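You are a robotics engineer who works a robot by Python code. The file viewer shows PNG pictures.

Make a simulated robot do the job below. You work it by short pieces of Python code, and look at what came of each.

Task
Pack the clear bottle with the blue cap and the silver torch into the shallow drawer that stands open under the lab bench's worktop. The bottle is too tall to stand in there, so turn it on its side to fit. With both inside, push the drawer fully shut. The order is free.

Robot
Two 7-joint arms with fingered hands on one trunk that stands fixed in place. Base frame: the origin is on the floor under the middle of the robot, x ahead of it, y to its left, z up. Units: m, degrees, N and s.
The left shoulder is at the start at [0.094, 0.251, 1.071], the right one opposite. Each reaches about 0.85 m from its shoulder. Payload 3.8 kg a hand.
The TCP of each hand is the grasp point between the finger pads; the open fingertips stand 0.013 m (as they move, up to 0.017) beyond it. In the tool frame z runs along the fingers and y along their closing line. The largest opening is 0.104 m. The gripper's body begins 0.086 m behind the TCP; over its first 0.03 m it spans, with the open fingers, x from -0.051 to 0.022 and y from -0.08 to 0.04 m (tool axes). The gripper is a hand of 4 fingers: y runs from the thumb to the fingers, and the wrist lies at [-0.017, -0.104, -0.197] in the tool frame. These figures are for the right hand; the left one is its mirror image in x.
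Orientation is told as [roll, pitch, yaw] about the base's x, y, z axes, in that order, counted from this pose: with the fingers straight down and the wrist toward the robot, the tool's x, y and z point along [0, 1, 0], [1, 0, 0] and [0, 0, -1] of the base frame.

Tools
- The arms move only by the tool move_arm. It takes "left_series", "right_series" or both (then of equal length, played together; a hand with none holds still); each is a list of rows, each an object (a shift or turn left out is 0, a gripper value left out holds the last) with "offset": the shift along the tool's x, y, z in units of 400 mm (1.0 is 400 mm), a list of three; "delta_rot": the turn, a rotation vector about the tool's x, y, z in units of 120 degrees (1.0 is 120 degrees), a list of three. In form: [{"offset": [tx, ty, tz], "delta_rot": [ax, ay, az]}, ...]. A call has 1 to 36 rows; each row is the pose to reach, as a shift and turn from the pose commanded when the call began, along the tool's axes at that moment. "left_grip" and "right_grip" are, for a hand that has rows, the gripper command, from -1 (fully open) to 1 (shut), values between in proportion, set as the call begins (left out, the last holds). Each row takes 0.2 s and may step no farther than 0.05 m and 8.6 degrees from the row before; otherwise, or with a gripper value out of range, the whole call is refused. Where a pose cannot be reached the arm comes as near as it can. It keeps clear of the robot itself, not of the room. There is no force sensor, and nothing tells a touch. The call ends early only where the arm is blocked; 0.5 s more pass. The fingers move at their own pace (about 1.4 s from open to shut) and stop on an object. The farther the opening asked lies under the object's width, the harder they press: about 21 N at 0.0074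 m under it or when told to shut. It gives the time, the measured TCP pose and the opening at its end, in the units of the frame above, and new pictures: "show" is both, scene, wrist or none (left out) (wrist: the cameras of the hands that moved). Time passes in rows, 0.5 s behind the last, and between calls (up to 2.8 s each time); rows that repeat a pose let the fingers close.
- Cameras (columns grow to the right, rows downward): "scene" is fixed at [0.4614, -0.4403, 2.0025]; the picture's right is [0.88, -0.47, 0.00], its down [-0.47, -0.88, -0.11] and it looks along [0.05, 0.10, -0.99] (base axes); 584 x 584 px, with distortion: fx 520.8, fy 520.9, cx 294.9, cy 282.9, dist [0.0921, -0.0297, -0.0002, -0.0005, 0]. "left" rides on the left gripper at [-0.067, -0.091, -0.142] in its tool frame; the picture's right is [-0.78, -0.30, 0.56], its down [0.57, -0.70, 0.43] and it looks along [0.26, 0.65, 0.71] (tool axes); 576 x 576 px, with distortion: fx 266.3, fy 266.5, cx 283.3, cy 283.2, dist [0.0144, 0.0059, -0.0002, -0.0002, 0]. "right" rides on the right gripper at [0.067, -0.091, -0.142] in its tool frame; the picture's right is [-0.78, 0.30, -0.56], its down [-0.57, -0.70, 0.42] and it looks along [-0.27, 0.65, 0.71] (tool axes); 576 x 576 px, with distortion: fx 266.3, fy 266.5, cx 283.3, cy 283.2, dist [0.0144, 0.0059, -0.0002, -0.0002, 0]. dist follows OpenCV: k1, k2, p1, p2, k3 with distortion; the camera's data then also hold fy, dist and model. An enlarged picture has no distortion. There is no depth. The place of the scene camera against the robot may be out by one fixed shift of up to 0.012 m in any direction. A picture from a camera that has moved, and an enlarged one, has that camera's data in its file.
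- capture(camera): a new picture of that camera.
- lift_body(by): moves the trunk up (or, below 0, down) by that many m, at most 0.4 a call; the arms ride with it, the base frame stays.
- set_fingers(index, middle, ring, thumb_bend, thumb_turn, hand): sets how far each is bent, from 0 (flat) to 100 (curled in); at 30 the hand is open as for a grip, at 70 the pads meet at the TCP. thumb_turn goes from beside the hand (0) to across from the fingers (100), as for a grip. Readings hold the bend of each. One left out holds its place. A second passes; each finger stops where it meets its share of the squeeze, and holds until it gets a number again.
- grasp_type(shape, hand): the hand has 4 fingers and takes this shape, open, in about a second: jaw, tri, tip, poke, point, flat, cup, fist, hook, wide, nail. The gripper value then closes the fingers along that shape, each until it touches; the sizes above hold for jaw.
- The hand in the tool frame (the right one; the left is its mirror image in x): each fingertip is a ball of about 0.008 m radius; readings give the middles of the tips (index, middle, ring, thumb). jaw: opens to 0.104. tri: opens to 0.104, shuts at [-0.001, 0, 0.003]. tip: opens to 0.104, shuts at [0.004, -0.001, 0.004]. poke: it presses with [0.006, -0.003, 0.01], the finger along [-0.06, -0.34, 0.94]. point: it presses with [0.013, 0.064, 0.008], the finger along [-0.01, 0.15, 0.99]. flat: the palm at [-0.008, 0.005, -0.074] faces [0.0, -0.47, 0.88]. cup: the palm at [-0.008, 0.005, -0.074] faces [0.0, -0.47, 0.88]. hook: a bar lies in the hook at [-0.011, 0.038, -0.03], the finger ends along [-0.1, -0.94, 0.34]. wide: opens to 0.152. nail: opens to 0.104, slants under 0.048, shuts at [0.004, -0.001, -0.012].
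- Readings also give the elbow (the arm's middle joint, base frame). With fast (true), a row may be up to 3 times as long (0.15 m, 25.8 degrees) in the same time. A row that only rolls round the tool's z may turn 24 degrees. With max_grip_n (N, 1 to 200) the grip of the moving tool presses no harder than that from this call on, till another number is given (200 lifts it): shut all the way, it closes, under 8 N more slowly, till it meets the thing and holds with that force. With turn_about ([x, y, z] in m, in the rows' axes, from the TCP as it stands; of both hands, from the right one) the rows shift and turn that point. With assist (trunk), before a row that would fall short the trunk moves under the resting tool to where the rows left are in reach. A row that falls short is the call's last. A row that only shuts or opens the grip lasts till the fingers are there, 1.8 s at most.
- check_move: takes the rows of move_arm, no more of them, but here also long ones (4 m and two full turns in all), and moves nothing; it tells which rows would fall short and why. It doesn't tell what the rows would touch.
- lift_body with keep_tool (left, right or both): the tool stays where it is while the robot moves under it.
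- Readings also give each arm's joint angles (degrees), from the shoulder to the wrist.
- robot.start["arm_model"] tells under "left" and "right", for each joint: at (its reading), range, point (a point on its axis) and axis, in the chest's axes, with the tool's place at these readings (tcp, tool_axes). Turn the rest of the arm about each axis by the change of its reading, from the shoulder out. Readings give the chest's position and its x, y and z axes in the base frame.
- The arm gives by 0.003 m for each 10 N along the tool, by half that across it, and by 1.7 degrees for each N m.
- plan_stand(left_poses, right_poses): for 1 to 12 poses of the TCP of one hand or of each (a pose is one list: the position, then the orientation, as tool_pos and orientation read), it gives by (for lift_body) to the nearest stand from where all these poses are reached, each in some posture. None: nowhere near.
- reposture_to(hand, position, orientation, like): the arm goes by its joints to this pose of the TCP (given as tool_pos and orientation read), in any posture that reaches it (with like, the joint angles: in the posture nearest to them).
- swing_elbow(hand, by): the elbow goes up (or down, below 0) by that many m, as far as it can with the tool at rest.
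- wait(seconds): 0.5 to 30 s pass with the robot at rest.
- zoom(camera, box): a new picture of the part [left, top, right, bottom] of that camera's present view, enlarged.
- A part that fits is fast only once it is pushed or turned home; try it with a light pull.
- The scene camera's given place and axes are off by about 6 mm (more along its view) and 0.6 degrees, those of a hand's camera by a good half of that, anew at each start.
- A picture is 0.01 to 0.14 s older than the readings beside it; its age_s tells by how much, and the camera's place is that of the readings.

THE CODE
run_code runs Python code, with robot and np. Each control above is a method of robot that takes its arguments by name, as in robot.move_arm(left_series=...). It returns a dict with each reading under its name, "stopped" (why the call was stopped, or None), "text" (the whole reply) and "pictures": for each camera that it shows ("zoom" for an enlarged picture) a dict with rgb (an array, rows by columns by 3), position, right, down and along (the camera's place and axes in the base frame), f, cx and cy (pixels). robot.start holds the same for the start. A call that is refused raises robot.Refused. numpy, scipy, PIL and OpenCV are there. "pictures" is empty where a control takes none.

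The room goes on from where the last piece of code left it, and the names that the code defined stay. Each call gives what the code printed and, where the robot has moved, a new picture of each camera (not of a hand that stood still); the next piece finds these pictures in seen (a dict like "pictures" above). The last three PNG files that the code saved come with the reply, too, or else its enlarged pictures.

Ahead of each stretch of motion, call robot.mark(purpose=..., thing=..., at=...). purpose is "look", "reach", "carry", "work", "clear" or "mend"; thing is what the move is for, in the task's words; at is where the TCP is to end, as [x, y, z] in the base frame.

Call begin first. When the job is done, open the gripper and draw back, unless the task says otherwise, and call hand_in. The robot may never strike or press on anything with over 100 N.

Request:
begin()

```text
The code runs in /workdir/runs/start0.
t: 0.0
left_tool_pos: [0.5377, -0.0227, 1.3021]
left_orientation: [0.1, 0.1, 0.2]
left_grip_width: 0.1037
left_shape: jaw
left_bend: [30.0, 30.0, 30.0, 30.0, 98.0]
left_fingertips: [[-0.0122, 0.0591, 0.0024], [0.0114, 0.0597, 0.0043], [0.0345, 0.0597, -0.0003], [-0.0001, -0.0604, 0.0004]]
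left_joint angles: [139.8, -10.0, -51.0, 41.6, 59.8, -115.6, 45.1]
left_elbow: [0.3278, 0.1713, 1.2758]
right_tool_pos: [0.3446, -0.4701, 1.193]
right_orientation: [0.2, 0.1, -0.1]
right_grip_width: 0.1036
right_shape: jaw
right_bend: [30.0, 30.0, 30.0, 30.0, 98.0]
right_fingertips: [[0.0119, 0.0588, 0.0031], [-0.0109, 0.06, 0.0038], [-0.0353, 0.0589, 0.0001], [0.0003, -0.0599, 0.0014]]
right_joint angles: [29.1, 98.7, 43.8, 105.8, 105.3, -110.7, 23.2]
right_elbow: [0.0953, -0.5651, 1.1445]
trunk travel left (down, up): [-0.225, 0.531]
chest position: [0.0779, -0.002, 1.0733]
chest axes: [[0.9797, 0.0007, -0.2003], [-0.0004, 1.0, 0.0018], [0.2003, -0.0017, 0.9797]]
at 0 s; pictures: scene, right, left
```

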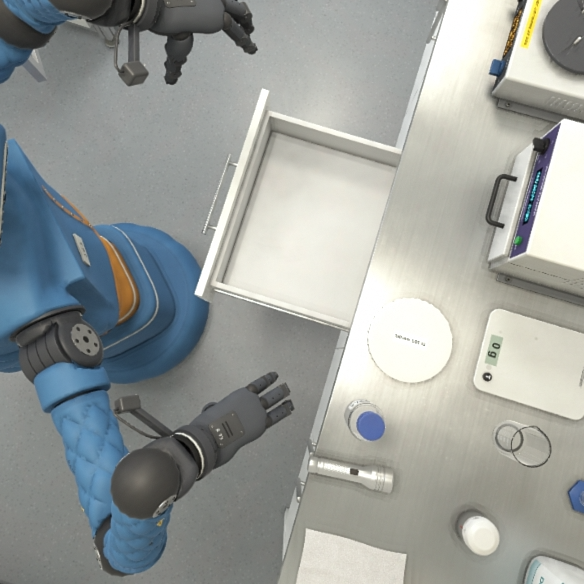

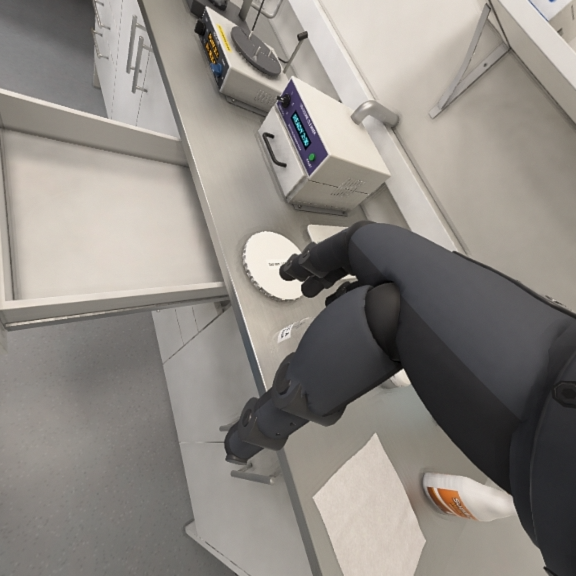

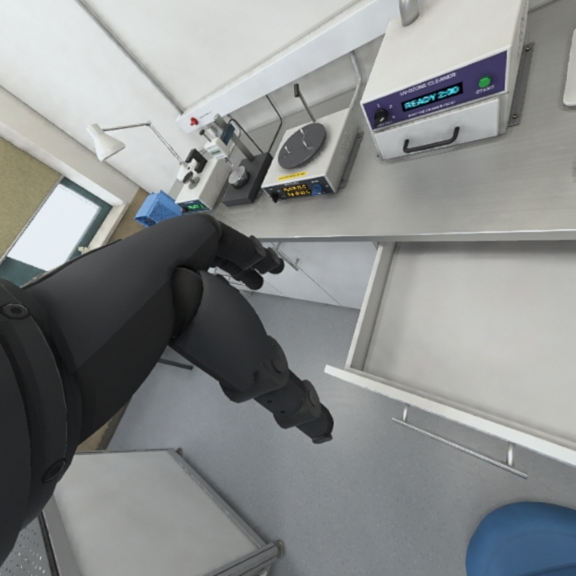

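```python
import json
for k,v in robot.start.items():
    if k not in('pictures','text'): print(k, v)
for c,p in robot.start['pictures'].items():
    print(c,{k:v for k,v in p.items() if k!='rgb'})
z1=robot.zoom(camera='scene',box=[290,370,430,510])
z2=robot.zoom(camera='scene',box=[170,70,430,350])
print(z1['text'])
print({k:v for k,v in z1['pictures']['zoom'].items() if k!='rgb'})
```

```text
stopped None
t 0.0
left_tool_pos [0.5377, -0.0227, 1.3021]
left_orientation [0.1, 0.1, 0.2]
left_grip_width 0.1037
left_shape jaw
left_bend [30.0, 30.0, 30.0, 30.0, 98.0]
left_fingertips [[-0.0122, 0.0591, 0.0024], [0.0114, 0.0597, 0.0043], [0.0345, 0.0597, -0.0003], [-0.0001, -0.0604, 0.0004]]
left_joint angles [139.8, -10.0, -51.0, 41.6, 59.8, -115.6, 45.1]
left_elbow [0.3278, 0.1713, 1.2758]
right_tool_pos [0.3446, -0.4701, 1.193]
right_orientation [0.2, 0.1, -0.1]
right_grip_width 0.1036
right_shape jaw
right_bend [30.0, 30.0, 30.0, 30.0, 98.0]
right_fingertips [[0.0119, 0.0588, 0.0031], [-0.0109, 0.06, 0.0038], [-0.0353, 0.0589, 0.0001], [0.0003, -0.0599, 0.0014]]
right_joint angles [29.1, 98.7, 43.8, 105.8, 105.3, -110.7, 23.2]
right_elbow [0.0953, -0.5651, 1.1445]
trunk travel left (down, up) [-0.225, 0.531]
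chest position [0.0779, -0.002, 1.0733]
chest axes [[0.9797, 0.0007, -0.2003], [-0.0004, 1.0, 0.0018], [0.2003, -0.0017, 0.9797]]
arm_model {'left': {'at': [139.76, -10.02, -51.01, 41.6, 59.79, -115.61, 45.12], 'range': [[-66.0, 170.0], [-23.0, 147.0], [-147.0, 147.0], [2.0, 144.0], [-164.0, 164.0], [-115.0, 115.0], [-172.0, 172.0]], 'point': [[0.0163, 0.1835, 0.0001], [0.0163, 0.2526, -0.0001], [0.0776, 0.2358, 0.0729], [0.2038, 0.1742, 0.252], [0.2379, 0.127, 0.333], [0.2574, -0.0019, 0.4877], [0.2987, -0.0019, 0.4514]], 'axis': [[-0.0004, -1.0, 0.0017], [-0.7655, 0.0014, 0.6435], [-0.6336, 0.173, -0.7541], [0.5243, -0.6207, -0.5829], [-0.0961, 0.637, -0.7648], [-0.4673, -0.7073, -0.5304], [-0.751, 0.001, 0.6603]], 'slides': [False, False, False, False, False, False, False], 'tcp': [0.3995, -0.019, 0.3164], 'tool_axes': [[-0.0008, 1.0, -0.0024], [0.9793, 0.0013, 0.2023], [0.2023, -0.0022, -0.9793]]}, 'right': {'at': [29.14, 98.66, 43.84, 105.8, 105.32, -110.68, 23.21], 'range': [[-66.0, 170.0], [-23.0, 147.0], [-147.0, 147.0], [2.0, 144.0], [-164.0, 164.0], [-115.0, 115.0], [-172.0, 172.0]], 'point': [[0.0162, -0.1797, 0.0007], [0.0161, -0.2487, 0.0008], [0.009, -0.3443, 0.0137], [0.0009, -0.5642, 0.0718], [0.03, -0.5562, 0.1669], [0.0912, -0.4811, 0.3445], [0.1325, -0.4812, 0.3082]], 'axis': [[-0.0004, -1.0, 0.0017], [-0.8718, -0.0005, -0.4898], [-0.0741, -0.9883, 0.1331], [-0.9531, 0.1095, 0.2821], [0.3025, 0.371, 0.878], [0.26, -0.9183, 0.2985], [0.7511, -0.0019, -0.6601]], 'slides': [False, False, False, False, False, False, False], 'tcp': [0.2333, -0.4648, 0.1732], 'tool_axes': [[0.0002, 1.0, -0.0027], [0.9793, 0.0004, 0.2026], [0.2026, -0.0027, -0.9793]]}}
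scene {'position': array([ 0.4614, -0.4403,  2.0025]), 'right': array([ 0.8818, -0.4717,  0.    ]), 'down': array([-0.4686, -0.8761, -0.1129]), 'along': array([ 0.0533,  0.0996, -0.9936]), 'f': 520.8, 'cx': 294.9, 'cy': 282.9, 'fy': 520.9, 'dist': array([ 0.0921, -0.0297, -0.0002, -0.0005,  0.    ]), 'model': 'radial', 'age_s': 0.113}
right {'position': array([ 0.2551, -0.4043,  1.3361]), 'right': array([ 0.296 , -0.7762,  0.5567]), 'down': array([-0.7022, -0.572 , -0.424 ]), 'along': array([ 0.6476, -0.2654, -0.7143]), 'f': 266.3, 'cx': 283.3, 'cy': 283.2, 'fy': 266.5, 'dist': array([ 0.0144,  0.0059, -0.0002, -0.0002,  0.    ]), 'model': 'radial', 'age_s': 0.114}
left {'position': array([ 0.4453, -0.0899,  1.4446]), 'right': array([-0.2963, -0.7762, -0.5566]), 'down': array([-0.7024,  0.5719, -0.4236]), 'along': array([ 0.6471,  0.2655, -0.7147]), 'f': 266.3, 'cx': 283.3, 'cy': 283.2, 'fy': 266.5, 'dist': array([ 0.0144,  0.0059, -0.0002, -0.0002,  0.    ]), 'model': 'radial', 'age_s': 0.121}
4.20 times; it has an f, cx and cy of its own
{'position': array([ 0.4614, -0.4403,  2.0025]), 'right': array([ 0.8818, -0.4717,  0.    ]), 'down': array([-0.4686, -0.8761, -0.1129]), 'along': array([ 0.0533,  0.0996, -0.9936]), 'f': 2189.4, 'cx': 20.4, 'cy': -359.6, 'age_s': 0.113}
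at 0 s; pictures: 002_zoom.png, 003_zoom.png
```

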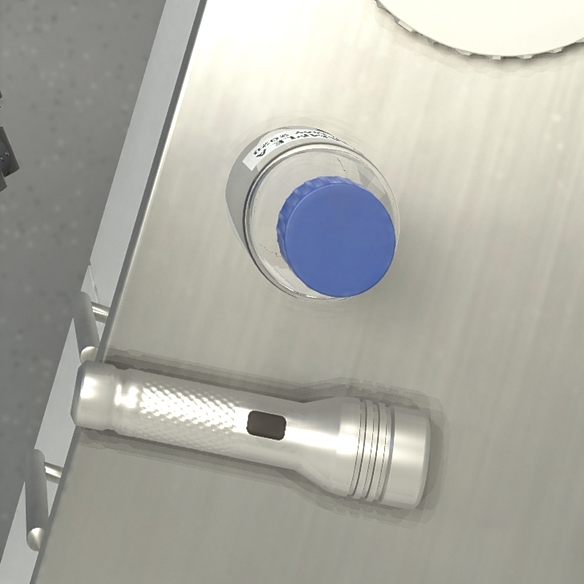

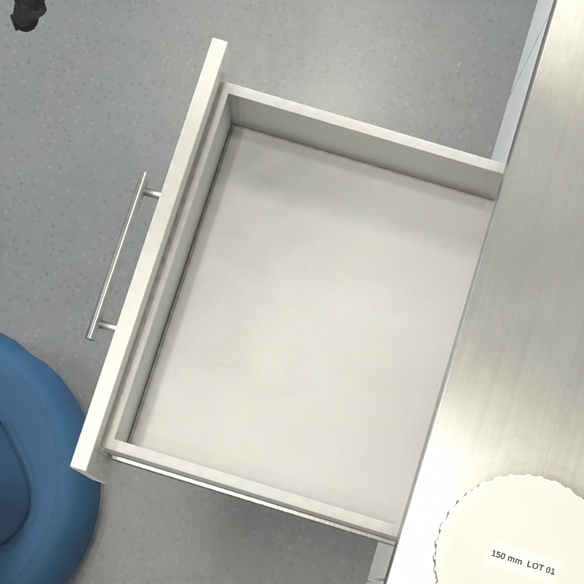

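```python
import cv2
from PIL import Image
from scipy.spatial.transform import Rotation as Rot
S0=robot.start['pictures']
def ray(p,u,v):
    if 'dist' in p and p.get('dist') is not None:
        K=np.array([[p['f'],0,p['cx']],[0,p.get('fy',p['f']),p['cy']],[0,0,1]])
        x,y=cv2.undistortPoints(np.array([[[u,v]]],float),K,np.array(p['dist'],float))[0,0]
    else:
        x=(u-p['cx'])/p['f'];y=(v-p['cy'])/p['f']
    d=np.array(p['right'])*x+np.array(p['down'])*y+np.array(p['along'])
    return np.array(p['position']),d/np.linalg.norm(d)
def onz(p,u,v,z):
    o,d=ray(p,u,v);return o+d*(z-o[2])/d[2]
def tri(*rs):
    A=np.zeros((3,3));b=np.zeros(3)
    for o,d in rs:
        M=np.eye(3)-np.outer(d,d);A+=M;b+=M@o
    x=np.linalg.solve(A,b)
    return x,[round(float(np.linalg.norm(np.cross(x-o,d))),4) for o,d in rs]
def proj(p,X):
    X=np.array(X,float)-p['position']
    c=np.array([X@p['right'],X@p['down'],X@p['along']])
    x,y=c[0]/c[2],c[1]/c[2]
    if p.get('dist') is not None:
        k1,k2,p1,p2,k3=p['dist'];r2=x*x+y*y;s=1+k1*r2+k2*r2*r2
        x,y=x*s+2*p1*x*y+p2*(r2+2*x*x),y*s+p1*(r2+2*y*y)+2*p2*x*y
    return np.array([p['f']*x+p['cx'],p.get('fy',p['f'])*y+p['cy']])
Z1=z1['pictures']['zoom'];Z2=z2['pictures']['zoom']
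Z3=robot.zoom(camera='right',box=[0,80,260,340])['pictures']['zoom']
Z4=robot.zoom(camera='left',box=[316,230,576,490])['pictures']['zoom']
Z5=robot.zoom(camera='right',box=[210,220,350,360])['pictures']['zoom']
```

```text
at 0 s; pictures: 004_zoom.png, 005_zoom.png, 006_zoom.png
```

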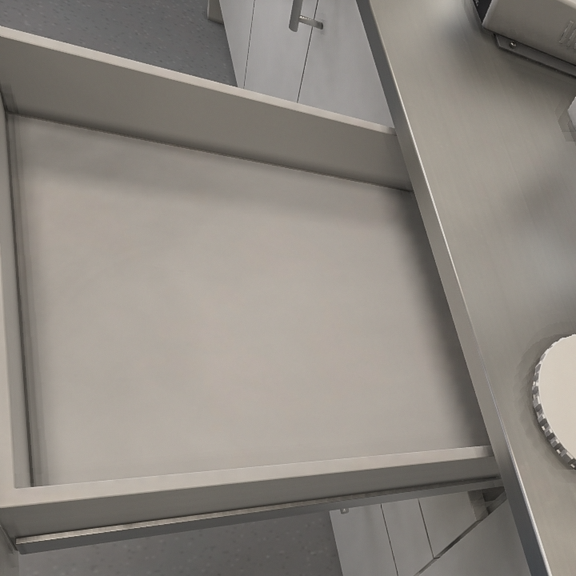

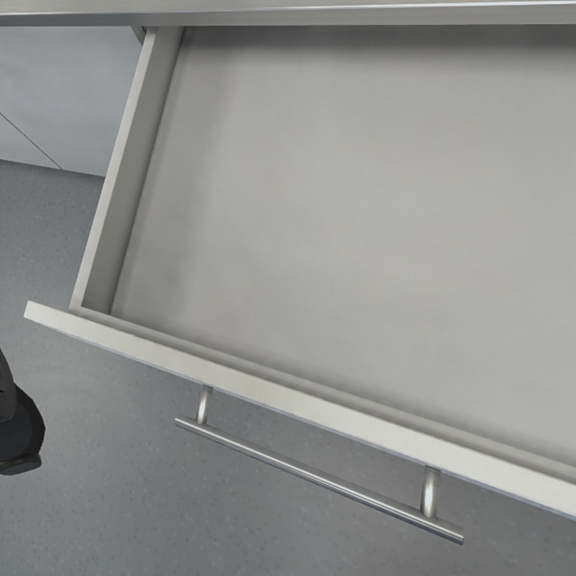

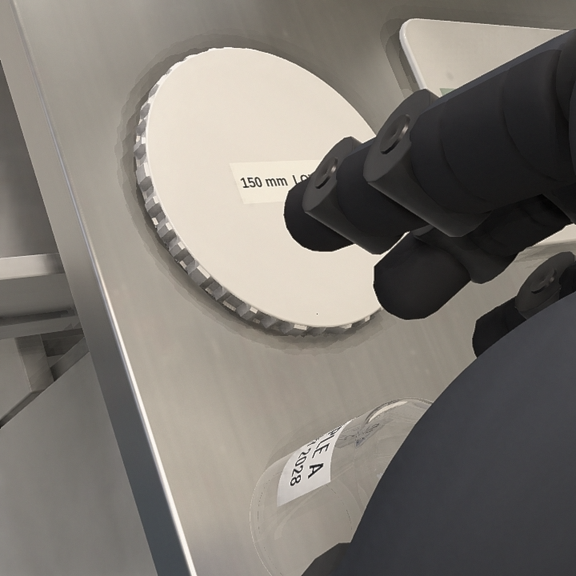

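```python
np.set_printoptions(precision=4,suppress=True)
print('inner top FL',tri(ray(Z2,229,92),ray(Z4,82,307)))
print('floor FL',tri(ray(Z2,232,126),ray(Z3,8,112)))
print('panel outer L',tri(ray(Z2,213,38),ray(Z4,24,317)))
print('panel inner L',tri(ray(Z2,227,42),ray(Z4,27,301)))
print('handle L',tri(ray(Z2,144,173),ray(Z4,176,421)))
print('handle R',tri(ray(Z2,90,339),ray(Z4,463,540)))
print('inner top FR',tri(ray(Z2,115,441),ray(Z3,14,488)))
print('wafer text',tri(ray(Z2,494,554),ray(Z5,243,183)))
print('oven handle green btn',tri(ray(S0['scene'],518,241),ray(S0['left'],485,82),ray(S0['right'],311,157)))
for z in (0.85,0.88,0.9,0.92):
    print(z,'scene',onz(Z2,556,0,z),onz(Z2,387,583,z),'\n   right',onz(Z3,370,0,z),onz(Z3,549,575,z),onz(Z5,190,575,z),'\n   left',onz(Z4,0,12,z),onz(Z4,575,3,z))
```

```text
inner top FL (array([0.667 , 0.0676, 0.805 ]), [0.0066, 0.0066])
floor FL (array([0.645 , 0.038 , 0.7879]), [0.0077, 0.0077])
panel outer L (array([0.6732, 0.1157, 0.8478]), [0.0084, 0.0084])
panel inner L (array([0.6845, 0.1036, 0.8511]), [0.0092, 0.0092])
handle L (array([0.5434, 0.0537, 0.7334]), [0.0063, 0.0063])
handle R (array([ 0.3905, -0.0998,  0.7362]), [0.0013, 0.0013])
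inner top FR (array([ 0.366 , -0.2364,  0.8678]), [0.0084, 0.0084])
wafer text (array([ 0.6537, -0.5198,  0.9167]), [0.0077, 0.0077])
oven handle green btn (array([ 0.9197, -0.4609,  1.0341]), [0.0095, 0.0033, 0.0066])
0.85 scene [ 1.0237 -0.0336  0.85  ] [ 0.5509 -0.5063  0.85  ] 
   right [ 1.0653 -0.0223  0.85  ] [ 0.5125 -0.5658  0.85  ] [ 0.4816 -0.5953  0.85  ] 
   left [ 1.0715 -0.0263  0.85  ] [ 0.6689 -0.4194  0.85  ]
0.88 scene [ 1.0091 -0.0441  0.88  ] [ 0.5485 -0.5046  0.88  ] 
   right [ 1.0153 -0.0458  0.88  ] [ 0.4966 -0.5558  0.88  ] [ 0.4676 -0.5836  0.88  ] 
   left [ 1.0399 -0.0295  0.88  ] [ 0.6576 -0.4027  0.88  ]
0.9 scene [ 0.9993 -0.0512  0.9   ] [ 0.547  -0.5035  0.9   ] 
   right [ 0.982  -0.0616  0.9   ] [ 0.486  -0.5492  0.9   ] [ 0.4583 -0.5757  0.9   ] 
   left [ 1.0189 -0.0317  0.9   ] [ 0.6501 -0.3917  0.9   ]
0.92 scene [ 0.9895 -0.0583  0.92  ] [ 0.5454 -0.5023  0.92  ] 
   right [ 0.9486 -0.0773  0.92  ] [ 0.4754 -0.5425  0.92  ] [ 0.449  -0.5678  0.92  ] 
   left [ 0.9978 -0.0338  0.92  ] [ 0.6426 -0.3806  0.92  ]
at 0 s; pictures: none, as the robot has not moved
```

```python
from PIL import ImageDraw
R0=np.array([[0,1,0],[1,0,0],[0,0,-1]],float).T
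def Rof(ori): return Rot.from_euler('xyz',ori,degrees=True).as_matrix()@R0
def oriof(R): return Rot.from_matrix(R@R0.T).as_euler('xyz',degrees=True)
def tips(st,h):
    R=Rof(st[h+'_orientation']);return np.array(st[h+'_tool_pos'])+np.array(st[h+'_fingertips'])@R.T
def draw(p,pts,name,rad=None,col=(255,0,0)):
    im=Image.fromarray(p['rgb'].astype(np.uint8)).convert('RGB');d=ImageDraw.Draw(im)
    for X in pts:
        u,v=proj(p,X);r=2 if rad is None else rad*p['f']/((np.array(X)-p['position'])@p['along'])
        d.ellipse([u-r,v-r,u+r,v+r],outline=col)
    im.save(name)
Za=robot.zoom(camera='scene',box=[220,345,320,445])['pictures']['zoom']
Zb=robot.zoom(camera='scene',box=[155,0,265,110])['pictures']['zoom']
draw(Za,tips(robot.start,'right'),'a.png',0.008)
draw(Zb,tips(robot.start,'left'),'b.png',0.008)
print([proj(Za,X) for X in tips(robot.start,'right')]);print([proj(Zb,X) for X in tips(robot.start,'left')])
a=Image.fromarray(S0['right']['rgb']);draw(S0['right'],tips(robot.start,'right'),'c.png',0.008)
```

```text
[array([275.0413, 152.0328]), array([319.5848, 227.261 ]), array([359.0137, 314.2726]), array([-108.6906,  409.5256])]
[array([470.6247, 217.519 ]), array([432.2641, 147.3655]), array([390.274 ,  65.5966]), array([ 47.2289, 377.3972])]
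at 0 s; pictures: a.png, b.png, c.png
```

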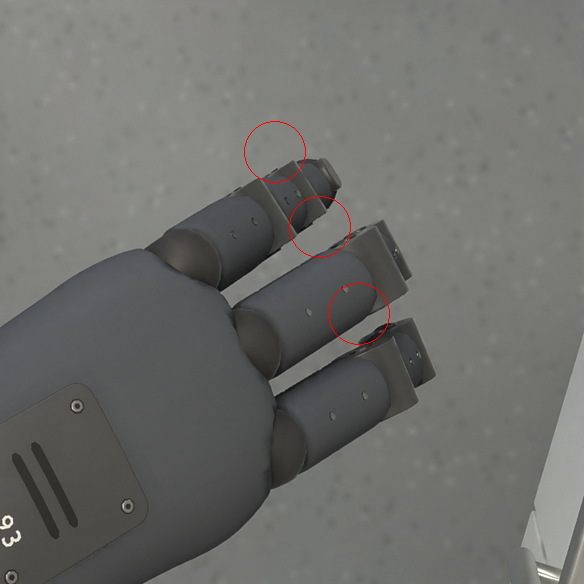

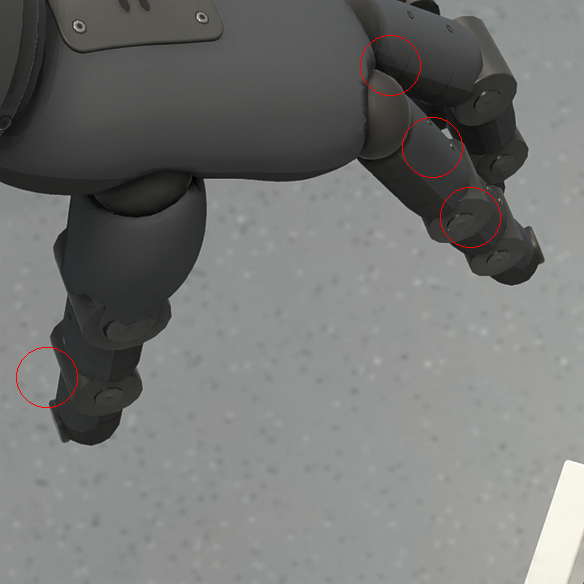

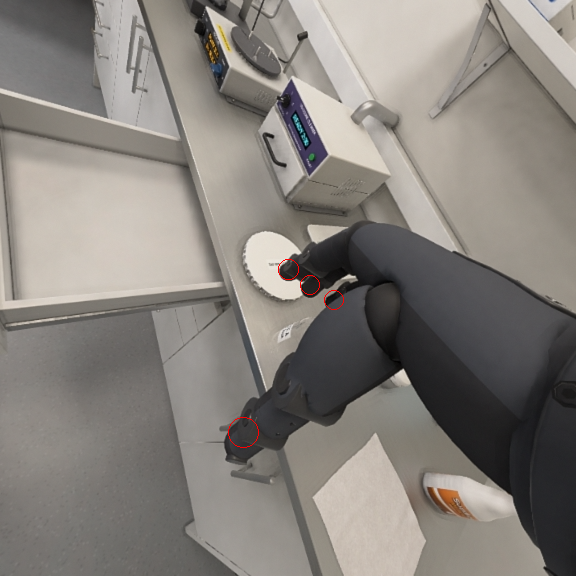

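```python
Zc=robot.zoom(camera='scene',box=[450,90,584,280])['pictures']['zoom']
Zd=robot.zoom(camera='right',box=[230,70,360,200])['pictures']['zoom']
Ze=robot.zoom(camera='left',box=[350,30,540,220])['pictures']['zoom']
```

```text
at 0 s; pictures: 009_zoom.png, 010_zoom.png, 011_zoom.png
```

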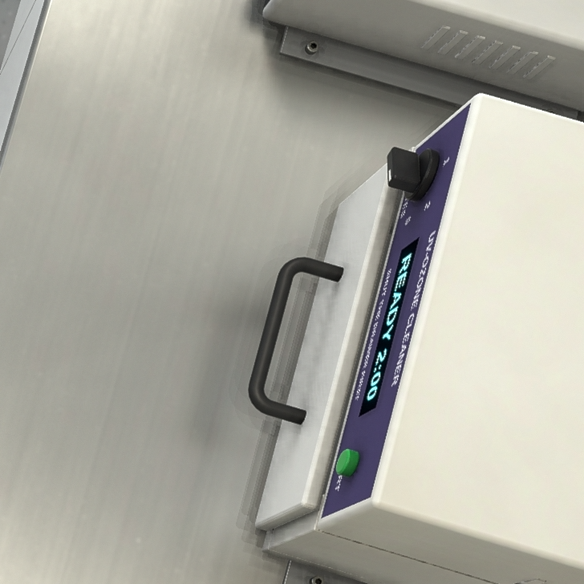

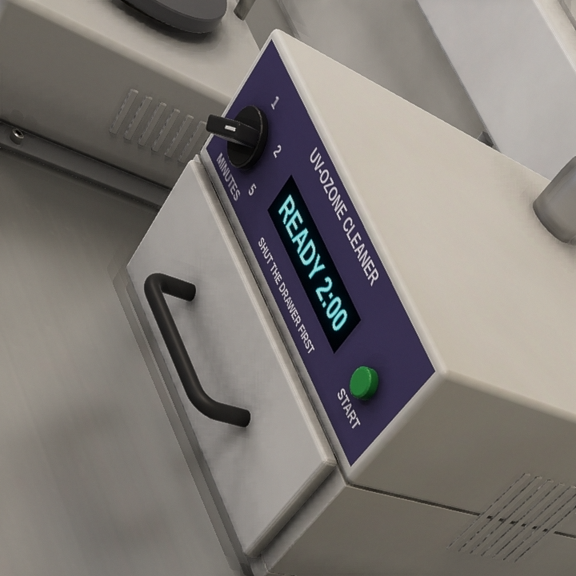

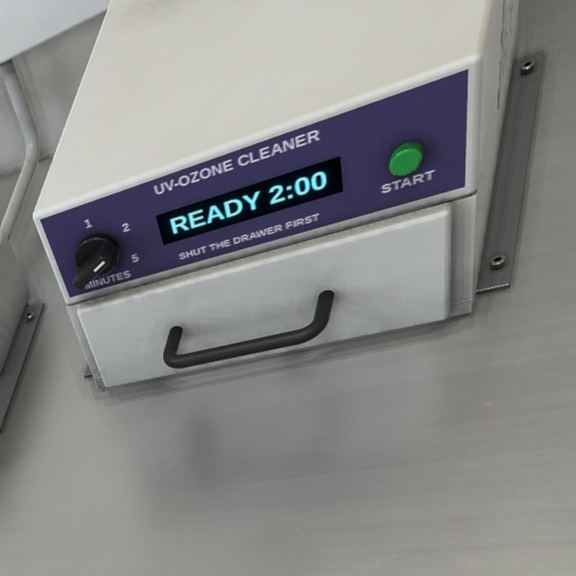

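```python
Zf=robot.zoom(camera='right',box=[195,380,305,490])['pictures']['zoom']
Zg=robot.zoom(camera='left',box=[260,360,370,470])['pictures']['zoom']
Zh=robot.zoom(camera='left',box=[200,210,310,320])['pictures']['zoom']
draw(Zf,tips(robot.start,'right'),'a.png',0.008)
draw(Zg,tips(robot.start,'left'),'b.png',0.008)
draw(Zh,tips(robot.start,'left'),'c.png',0.008)
print([proj(Zf,X) for X in tips(robot.start,'right')]);print([proj(Zg,X) for X in tips(robot.start,'left')]);print([proj(Zh,X) for X in tips(robot.start,'left')]);print([proj(Z5,X) for X in tips(robot.start,'right')])
```

```text
[array([ 490.7692, -576.0677]), array([ 600.6906, -494.5498]), array([ 726.8144, -412.5326]), array([253.1156, 277.1688])]
[array([  76.4321, -485.9244]), array([ -30.697 , -396.0235]), array([-155.0064, -326.516 ]), array([301.8157, 359.9061])]
[array([390.6004, 296.306 ]), array([283.6321, 386.0719]), array([159.5095, 455.475 ]), array([ 615.6456, 1140.8664])]
[array([323.7854, 202.6911]), array([409.9143, 266.5644]), array([508.7387, 330.829 ]), array([137.5719, 871.2446])]
at 0 s; pictures: a.png, b.png, c.png
```

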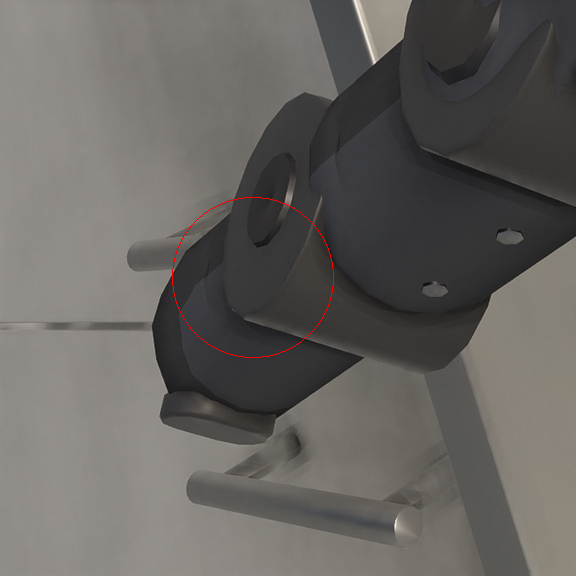

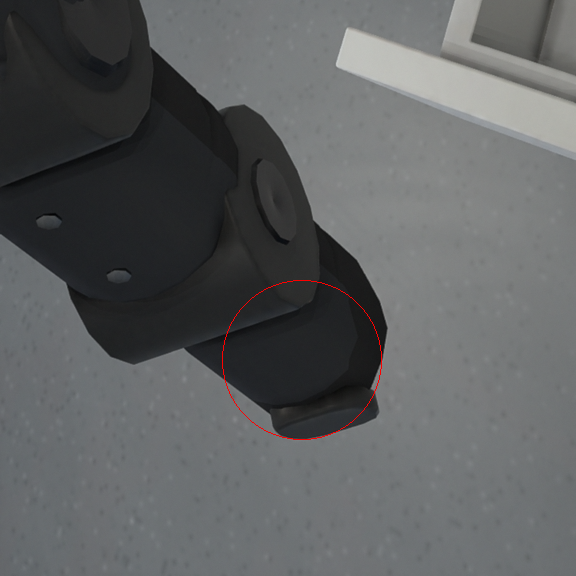

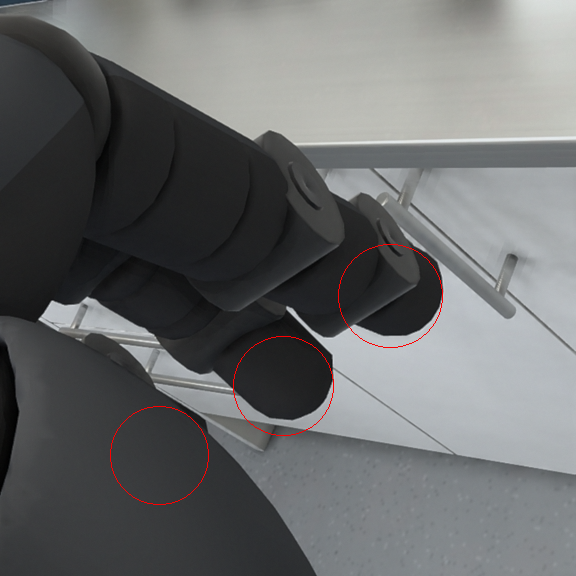

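```python
from scipy.optimize import least_squares
COR={c:np.zeros(6) for c in('scene','left','right')}
def corr(p,c,x=None):
    x=COR[c] if x is None else x
    B=np.array([p['right'],p['down'],p['along']],float).T
    U,_,Vt=np.linalg.svd(B);B=U@Vt
    B2=B@Rot.from_rotvec(x[3:]).as_matrix()
    q=dict(p);q['position']=np.array(p['position'])+B@x[:3];q['right'],q['down'],q['along']=B2.T
    return q
S,L,Rr='scene','left','right'
tl=tips(robot.start,'left');tr=tips(robot.start,'right')
known=[(Rr,Zf,233,332,tr[3],6),(L,Zg,307,324,tl[3],6),(L,Zh,391,286,tl[0],5),(L,Zh,283,369,tl[1],5),(Rr,Z5,323,211,tr[0],4),(Rr,Z5,418,274,tr[1],4),
 (S,Zb,90,415,tl[3],4),(S,Zb,513,256,tl[0],4),(S,Za,311,187,tr[0],5)]
pts={
'pTR':[(S,Zc,371,498),(Rr,Zd,436,371),(L,Ze,468,69)],
'pTL':[(S,Zc,470,103),(Rr,Zd,272,39),(L,Ze,41,219)],
'pBR':[(S,Zc,322,518),(Rr,Zd,351,466),(L,Ze,465,187)],
'dBR':[(S,Zc,359,416),(Rr,Zd,335,352),(L,Ze,343,191)],
'dTL':[(S,Zc,420,238),(Rr,Zd,292,175),(L,Ze,156,215)],
'two':[(S,Zc,427,206),(Rr,Zd,277,151),(L,Ze,126,227)],
'one':[(S,Zc,445,161),(Rr,Zd,275,102),(L,Ze,88,223)],
'screw':[(S,Zc,312,47),(Rr,Zd,17,135),(L,Ze,29,315)],
'screw2':[(S,Zc,316,581),(L,Ze,498,262)],
'inFL':[(S,Z2,229,92),(L,Z4,82,307)],
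'flFL':[(S,Z2,232,126),(Rr,Z3,8,112)],
'panOL':[(S,Z2,213,38),(L,Z4,24,317)],
'panIL':[(S,Z2,227,42),(L,Z4,27,301)],
'hL':[(S,Z2,144,173),(L,Z4,176,421)],
'hR':[(S,Z2,90,339),(L,Z4,463,540)],
'inFR':[(S,Z2,115,441),(Rr,Z3,14,488)],
'wafer':[(S,Z2,494,554),(Rr,Z5,243,183)],
}
def BA(known,pts,extra=None,verbose=True):
    names=list(pts);cams=[S,L,Rr]
    X0=[tri(*[ray(corr(p,c),u,v) for c,p,u,v in pts[n]])[0] for n in names]
    x0=np.concatenate([np.concatenate([COR[c] for c in cams]),np.concatenate(X0)])
    def f(x):
        C={c:x[6*i:6*i+6] for i,c in enumerate(cams)};P={n:x[18+3*i:21+3*i] for i,n in enumerate(names)}
        r=[]
        for c,p,u,v,X,s in known: r+=list((proj(corr(p,c,C[c]),X)-[u,v])/s)
        for n in names:
            for c,p,u,v in pts[n]: r+=list((proj(corr(p,c,C[c]),P[n])-[u,v])/1.5)
        r+=list(C[S][:3]/0.008)+list(C[S][3:]/np.radians(0.5))
        for c in(L,Rr): r+=list(C[c][:3]/0.003)+list(C[c][3:]/np.radians(0.3))
        if extra: r+=list(extra(P,C))
        return np.array(r)
    s=least_squares(f,x0,loss='soft_l1',x_scale=0.01)
    for i,c in enumerate(cams):
        COR[c]=s.x[6*i:6*i+6];print(c,COR[c][:3],np.degrees(COR[c][3:]))
    P={n:s.x[18+3*i:21+3*i] for i,n in enumerate(names)}
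    if verbose:
        for n in names: print(n,P[n],[np.round(proj(corr(p,c),P[n])-[u,v],1) for c,p,u,v in pts[n]])
        print([np.round(proj(corr(p,c),X)-[u,v],1) for c,p,u,v,X,s in known])
    return P
def ex(P,C): return [(P['pTR'][2]-P['pTL'][2])/0.001,(P['hL'][2]-P['hR'][2])/0.001,(P['inFL'][2]-P['inFR'][2])/0.001,(P['screw'][2]-P['screw2'][2])/0.001,(P['panOL'][2]-P['panIL'][2])/0.001]
P=BA(known,pts,ex)
for z in (0.86,0.88,0.9,0.92):
    a=[onz(corr(Z2,S),556,0,z),onz(corr(Z2,S),387,583,z),onz(corr(Z3,Rr),370,0,z),onz(corr(Z3,Rr),549,575,z),onz(corr(Z5,Rr),190,575,z),onz(corr(Z4,L),0,12,z),onz(corr(Z4,L),575,3,z)]
    print(z,[round((q[0]-q[1])/2**.5,4) for q in a])
```

```text
scene [-0.0116 -0.001   0.0005] [ 0.6336  0.1249 -0.0935]
left [-0.001   0.0015 -0.0021] [-0.2548  0.2308 -0.0037]
right [ 0.0007 -0.0014  0.0059] [ 0.1017 -0.1594 -0.2528]
pTR [ 0.8969 -0.4772  1.0759] [array([ 0.2, -0.7]), array([-0.1,  0.1]), array([0.5, 0. ])]
pTL [ 1.0723 -0.301   1.076 ] [array([0.3, 0.5]), array([-0.6, -0.2]), array([-0.1, -0.1])]
pBR [ 0.8968 -0.477   1.0058] [array([-0.4, -0.3]), array([0.3, 0.4]), array([-0.3, -0.2])]
dBR [ 0.9396 -0.4328  1.0276] [array([-0. ,  0.1]), array([-0.2,  0.1]), array([-0.2, -0.3])]
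dTL [ 1.018  -0.3556  1.0504] [array([ 0.2, -0.3]), array([-0.1, -0.1]), array([0.5, 0.1])]
two [ 1.0333 -0.3404  1.0485] [array([ 0.1, -0.1]), array([ 0.1, -0.2]), array([0.3, 0.3])]
one [ 1.05   -0.323   1.0609] [array([0.5, 0.5]), array([-0.3, -0.6]), array([0.3, 0.4])]
screw [ 1.1038 -0.1908  0.9143] [array([0., 1.]), array([1.3, 0.2]), array([-45.7, 134.9])]
screw2 [ 0.9122 -0.5159  0.914 ] [array([-0.3, -0.5]), array([ 0.2, -0.6])]
inFL [0.6521 0.062  0.8494] [array([-1.5,  0.9]), array([-0.8, -1.2])]
flFL [0.6521 0.0564 0.7711] [array([0.8, 0.3]), array([-0.4, -0.1])]
panOL [0.6632 0.1151 0.8722] [array([-0.1, -0. ]), array([-0. , -0.1])]
panIL [0.6752 0.1045 0.8722] [array([ 0.2, -0.8]), array([0.8, 0.2])]
hL [0.5333 0.0434 0.7993] [array([ 0.7, -0.3]), array([0.2, 0.5])]
hR [ 0.3907 -0.0992  0.7993] [array([-0.6, -0. ]), array([ 0.1, -0.3])]
inFR [ 0.3684 -0.2243  0.8495] [array([ 0.9, -0.2]), array([-0.3,  0.3])]
wafer [ 0.6497 -0.5092  0.9239] [array([-0.3, -1.8]), array([0.5, 0.5])]
[array([ 3.3, -3.9]), array([-4.5,  2. ]), array([ 0.6, -4.5]), array([2.4, 1.7]), array([ 0.8, -0.6]), array([-5.8,  2.2]), array([-1.2, -0.6]), array([-2. ,  0.8]), array([0.2, 3.8])]
0.86 [np.float64(0.7339), np.float64(0.7341), np.float64(0.7598), np.float64(0.758), np.float64(0.7573), np.float64(0.7638), np.float64(0.7595)]
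0.88 [np.float64(0.732), np.float64(0.7322), np.float64(0.7476), np.float64(0.7459), np.float64(0.7452), np.float64(0.7506), np.float64(0.7464)]
0.9 [np.float64(0.7301), np.float64(0.7303), np.float64(0.7354), np.float64(0.7337), np.float64(0.7331), np.float64(0.7374), np.float64(0.7333)]
0.92 [np.float64(0.7282), np.float64(0.7284), np.float64(0.7231), np.float64(0.7216), np.float64(0.721), np.float64(0.7241), np.float64(0.7203)]
at 0 s; pictures: none, as the robot has not moved
```

```python
pts['screw']=pts['screw'][:2]
P=BA(known,pts,ex,verbose=False)
A_=np.array([1,-1,0])/2**.5;B_=np.array([1,1,0])/2**.5;UP=np.array([0,0,1.])
def ab(X): X=np.array(X);return np.array([X@A_,X@B_,X[2]])
def xyz(a,b,z): return a*A_+b*B_+z*UP
for n in P: print(n,ab(P[n]))
Zi=robot.zoom(camera='scene',box=[335,390,395,450])['pictures']['zoom']
Zj=robot.zoom(camera='scene',box=[300,425,400,525])['pictures']['zoom']
Zk=robot.zoom(camera='right',box=[255,300,335,380])['pictures']['zoom']
```

```text
scene [-0.0119  0.0009  0.0009] [ 0.76    0.1416 -0.0899]
left [-0.0008  0.0017 -0.0018] [-0.1973  0.1719  0.0378]
right [ 0.0009 -0.0013  0.0059] [ 0.1211 -0.2134 -0.2241]
pTR [0.9715 0.2971 1.0758]
pTL [0.9712 0.5458 1.0759]
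pBR [0.9714 0.2972 1.0056]
dBR [0.9704 0.3587 1.0274]
dTL [0.9713 0.4687 1.0504]
two [0.9714 0.4903 1.0485]
one [0.971  0.5144 1.0609]
screw [0.9156 0.6482 0.913 ]
screw2 [1.0103 0.2808 0.913 ]
inFL [0.4172 0.5062 0.8486]
flFL [0.4206 0.5024 0.7705]
panOL [0.3877 0.5504 0.874 ]
panIL [0.4037 0.5514 0.874 ]
hL [0.3465 0.4087 0.7997]
hR [0.3465 0.2072 0.7996]
inFR [0.4187 0.1026 0.8487]
wafer [0.8194 0.0997 0.9236]
at 0 s; pictures: 015_zoom.png, 016_zoom.png, 017_zoom.png
```

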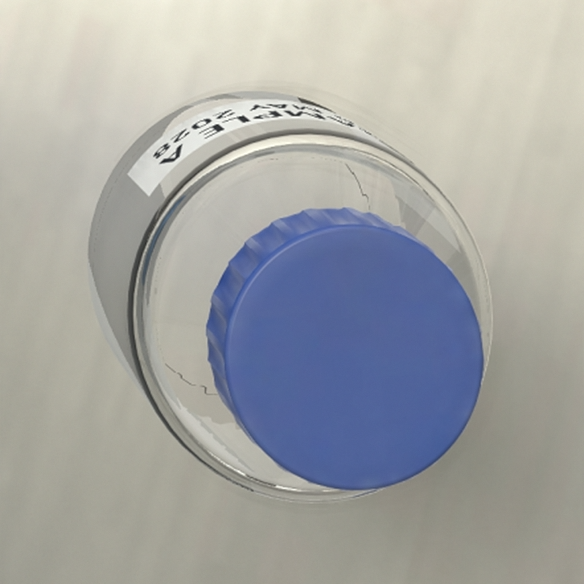

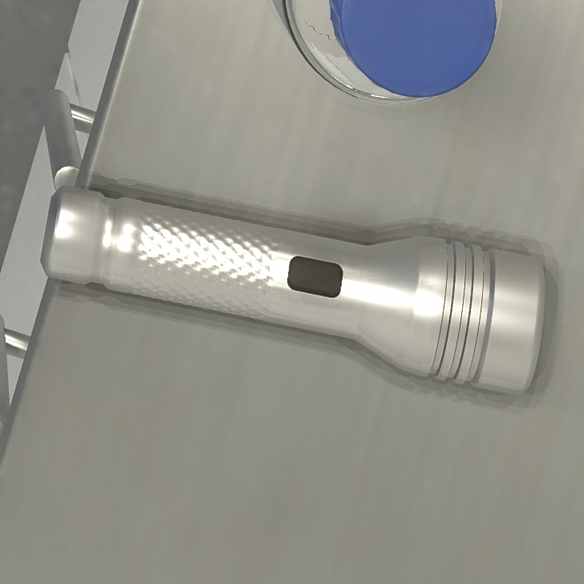

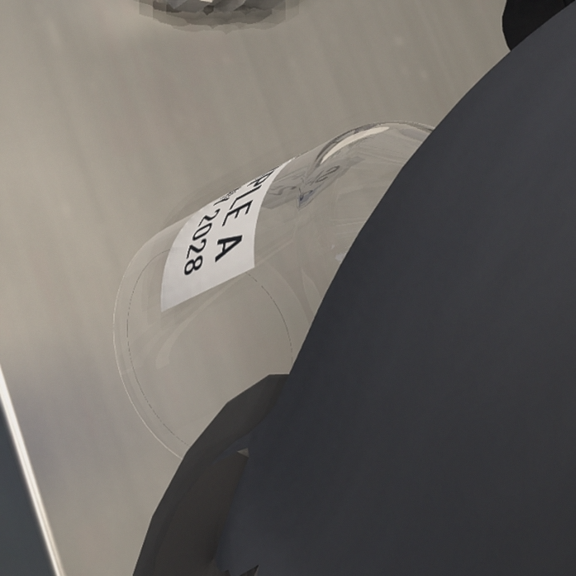

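```python
ZT=0.909
ci=corr(Zi,S);cj=corr(Zj,S);ck=corr(Zk,Rr)
def fitc(p,uv,z):
    Q=np.array([onz(p,u,v,z)[:2] for u,v in uv])
    s=least_squares(lambda x:np.linalg.norm(Q-x[:2],axis=1)-x[2],[*Q.mean(0),0.03]);return s.x,np.abs(s.fun).max()
base=[(88,255),(100,195),(135,140),(190,102),(250,90),(100,318)]
basek=[(113,330),(120,285),(140,248),(124,385),(150,428),(178,455)]
print('base scene',fitc(ci,base,ZT+0.003));print('base right',fitc(ck,basek,ZT+0.003))
cap=[(224,355),(355,223),(484,355),(355,489),(262,263),(447,448),(446,262),(262,448)]
sh=[(129,310),(300,128),(493,310),(315,503),(180,182),(186,450),(440,185)]
for z in (0.99,1.0,1.01,1.02,1.03,1.04,1.05,1.06,1.07): print(z,'cap',fitc(ci,cap,z)[0],'sh',fitc(ci,sh,z)[0])
print('label',tri(ray(ci,151,197),ray(ck,254,267)),tri(ray(ci,128,174),ray(ck,162,311)))
for n,(u,v,z) in dict(tail=(47,232,ZT+0.018),head=(540,324,ZT+0.025),btn=(315,276,ZT+0.04),t1=(200,207,ZT+.02),t2=(182,305,ZT+.02),h1=(470,243,ZT+.025),h2=(445,381,ZT+.025),neck=(360,293,ZT+0.02)).items():
    X=onz(cj,u,v,z);print(n,X,ab(X))
```

```text
base scene (array([ 0.5083, -0.6186,  0.0345]), np.float64(0.0001044241177766067))
base right (array([ 0.5093, -0.617 ,  0.0342]), np.float64(0.00016837361866171158))
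0.99 cap [ 0.5125 -0.6306  0.0251] sh [ 0.5089 -0.6199  0.0354]
1.0 cap [ 0.5119 -0.6287  0.0248] sh [ 0.5083 -0.6181  0.035 ]
1.01 cap [ 0.5113 -0.6268  0.0246] sh [ 0.5077 -0.6163  0.0347]
1.02 cap [ 0.5107 -0.6248  0.0243] sh [ 0.5071 -0.6145  0.0343]
1.03 cap [ 0.5101 -0.6229  0.0241] sh [ 0.5066 -0.6127  0.034 ]
1.04 cap [ 0.5095 -0.621   0.0238] sh [ 0.506  -0.6108  0.0336]
1.05 cap [ 0.5088 -0.6191  0.0236] sh [ 0.5054 -0.609   0.0333]
1.06 cap [ 0.5082 -0.6171  0.0233] sh [ 0.5048 -0.6072  0.0329]
1.07 cap [ 0.5076 -0.6152  0.0231] sh [ 0.5042 -0.6054  0.0326]
label (array([ 0.4933, -0.5871,  0.9761]), [0.0009, 0.0009]) (array([ 0.493 , -0.5868,  0.9366]), [0.0009, 0.0009])
tail [ 0.371  -0.6459  0.927 ] [ 0.719  -0.1944  0.927 ]
head [ 0.503  -0.7484  0.934 ] [ 0.8849 -0.1735  0.934 ]
btn [ 0.4441 -0.6957  0.949 ] [ 0.806  -0.1779  0.949 ]
t1 [ 0.4206 -0.6626  0.929 ] [ 0.766  -0.1711  0.929 ]
t2 [ 0.4    -0.6878  0.929 ] [ 0.7692 -0.2035  0.929 ]
h1 [ 0.4951 -0.7146  0.934 ] [ 0.8554 -0.1551  0.934 ]
h2 [ 0.466  -0.7495  0.934 ] [ 0.8595 -0.2004  0.934 ]
neck [ 0.4547 -0.7126  0.929 ] [ 0.8254 -0.1823  0.929 ]
at 0 s; pictures: none, as the robot has not moved
```

```python
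from scipy.spatial.transform import Slerp
AM=robot.start['arm_model']
def fk(q,st,h='right'):
    m=AM[h];R=np.eye(3);t=np.zeros(3);J=[]
    for i in range(7):
        p=np.array(m['point'][i]);a=np.array(m['axis'][i]);a=a/np.linalg.norm(a)
        J.append(R@p+t)
        Ri=Rot.from_rotvec(a*np.radians(q[i]-m['at'][i])).as_matrix()
        t=R@(p-Ri@p)+t;R=R@Ri
    C=np.array(st['chest axes']).T;c=np.array(st['chest position'])
    return c+C@(R@np.array(m['tcp'])+t),C@R@np.array(m['tool_axes']).T,[c+C@j for j in J]
st=robot.start
print(fk(st['right_joint angles'],st))
def ik(pos,R,st,q0,h='right',w=0.02):
    rg=np.array(AM[h]['range']);q0=np.clip(q0,rg[:,0]+.1,rg[:,1]-.1)
    def f(q):
        p,Rq,_=fk(q,st,h)
        return np.concatenate([(p-pos)*1000,np.degrees(Rot.from_matrix(Rq@R.T).as_rotvec())*3,(q-q0)*w])
    s=least_squares(f,q0,bounds=(rg[:,0],rg[:,1]));return s.x,np.linalg.norm(s.fun[:3]),np.linalg.norm(s.fun[3:6])/3
def rows_from(p0,R0_,poses):
    return [dict(offset=list(map(float,R0_.T@(p-p0)/0.4)),delta_rot=list(map(float,np.degrees(Rot.from_matrix(R0_.T@R).as_rotvec())/120))) for p,R in poses]
def axR(ax,deg): return Rot.from_rotvec(np.array(ax,float)/np.linalg.norm(ax)*np.radians(deg)).as_matrix()
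def down(psi,t=0,r=0): return Rof([0,0,psi])@axR([0,1,0],-t)@axR([1,0,0],r)
def side(th,pitch=0):
    z=np.array([np.cos(np.radians(th)),np.sin(np.radians(th)),0]);x=UP;y=np.cross(z,x)
    return np.array([x,y,z]).T@axR([0,1,0],-pitch)
p0=np.array(st['right_tool_pos']);Rc=Rof(st['right_orientation'])
for t in (0,10,20):
    R=down(52.2,t);print(t,R[:,2],ik(np.array([0.428,-0.69,0.929]),R,st,np.array(st['right_joint angles'])))
    print(robot.check_move(right_series=rows_from(p0,Rc,[(np.array([0.42,-0.69,1.05]),R),(np.array([0.428,-0.69,0.929]),R)]))['text'])
```

```text
(array([ 0.3414, -0.467 ,  1.1952]), array([[-0.0002,  1.    ,  0.0008],
       [ 1.    ,  0.0002, -0.0019],
       [-0.0019,  0.0008, -1.    ]]), [array([ 0.094 , -0.1817,  1.0704]), array([ 0.0939, -0.2507,  1.0704]), array([ 0.0896, -0.3463,  1.0844]), array([ 0.0934, -0.5663,  1.1426]), array([ 0.1411, -0.5584,  1.2299]), array([ 0.2368, -0.4835,  1.3916]), array([ 0.2699, -0.4835,  1.3477])])
0 [ 0.  0. -1.] (array([  71.0959,   69.1722,   -4.0098,   38.2807,   75.1808, -114.963 ,
        -86.2834]), np.float64(0.078774902583406), np.float64(0.03031804855691314))
every row is in reach
right fingertips at the last pose, as now bent (base frame): [[0.455, -0.635, 0.929], [0.473, -0.648, 0.928], [0.492, -0.663, 0.932], [0.391, -0.736, 0.931]]
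10 [ 0.1372 -0.1064 -0.9848] (array([  36.6704,   76.8117,   12.9256,   56.5244,   94.3117, -101.4743,
        -82.8082]), np.float64(0.03463228587525173), np.float64(0.013808536717414208))
every row is in reach
right fingertips at the last pose, as now bent (base frame): [[0.455, -0.635, 0.927], [0.474, -0.648, 0.93], [0.491, -0.663, 0.938], [0.391, -0.736, 0.931]]
20 [ 0.2702 -0.2096 -0.9397] (array([ 14.7018,  71.7783,  38.9261,  69.4242,  90.3848, -96.7614,
       -83.3603]), np.float64(0.012900960910384252), np.float64(0.005682714775658223))
every row is in reach
right fingertips at the last pose, as now bent (base frame): [[0.456, -0.636, 0.925], [0.474, -0.648, 0.932], [0.49, -0.662, 0.944], [0.392, -0.736, 0.931]]
at 0 s; pictures: scene
```

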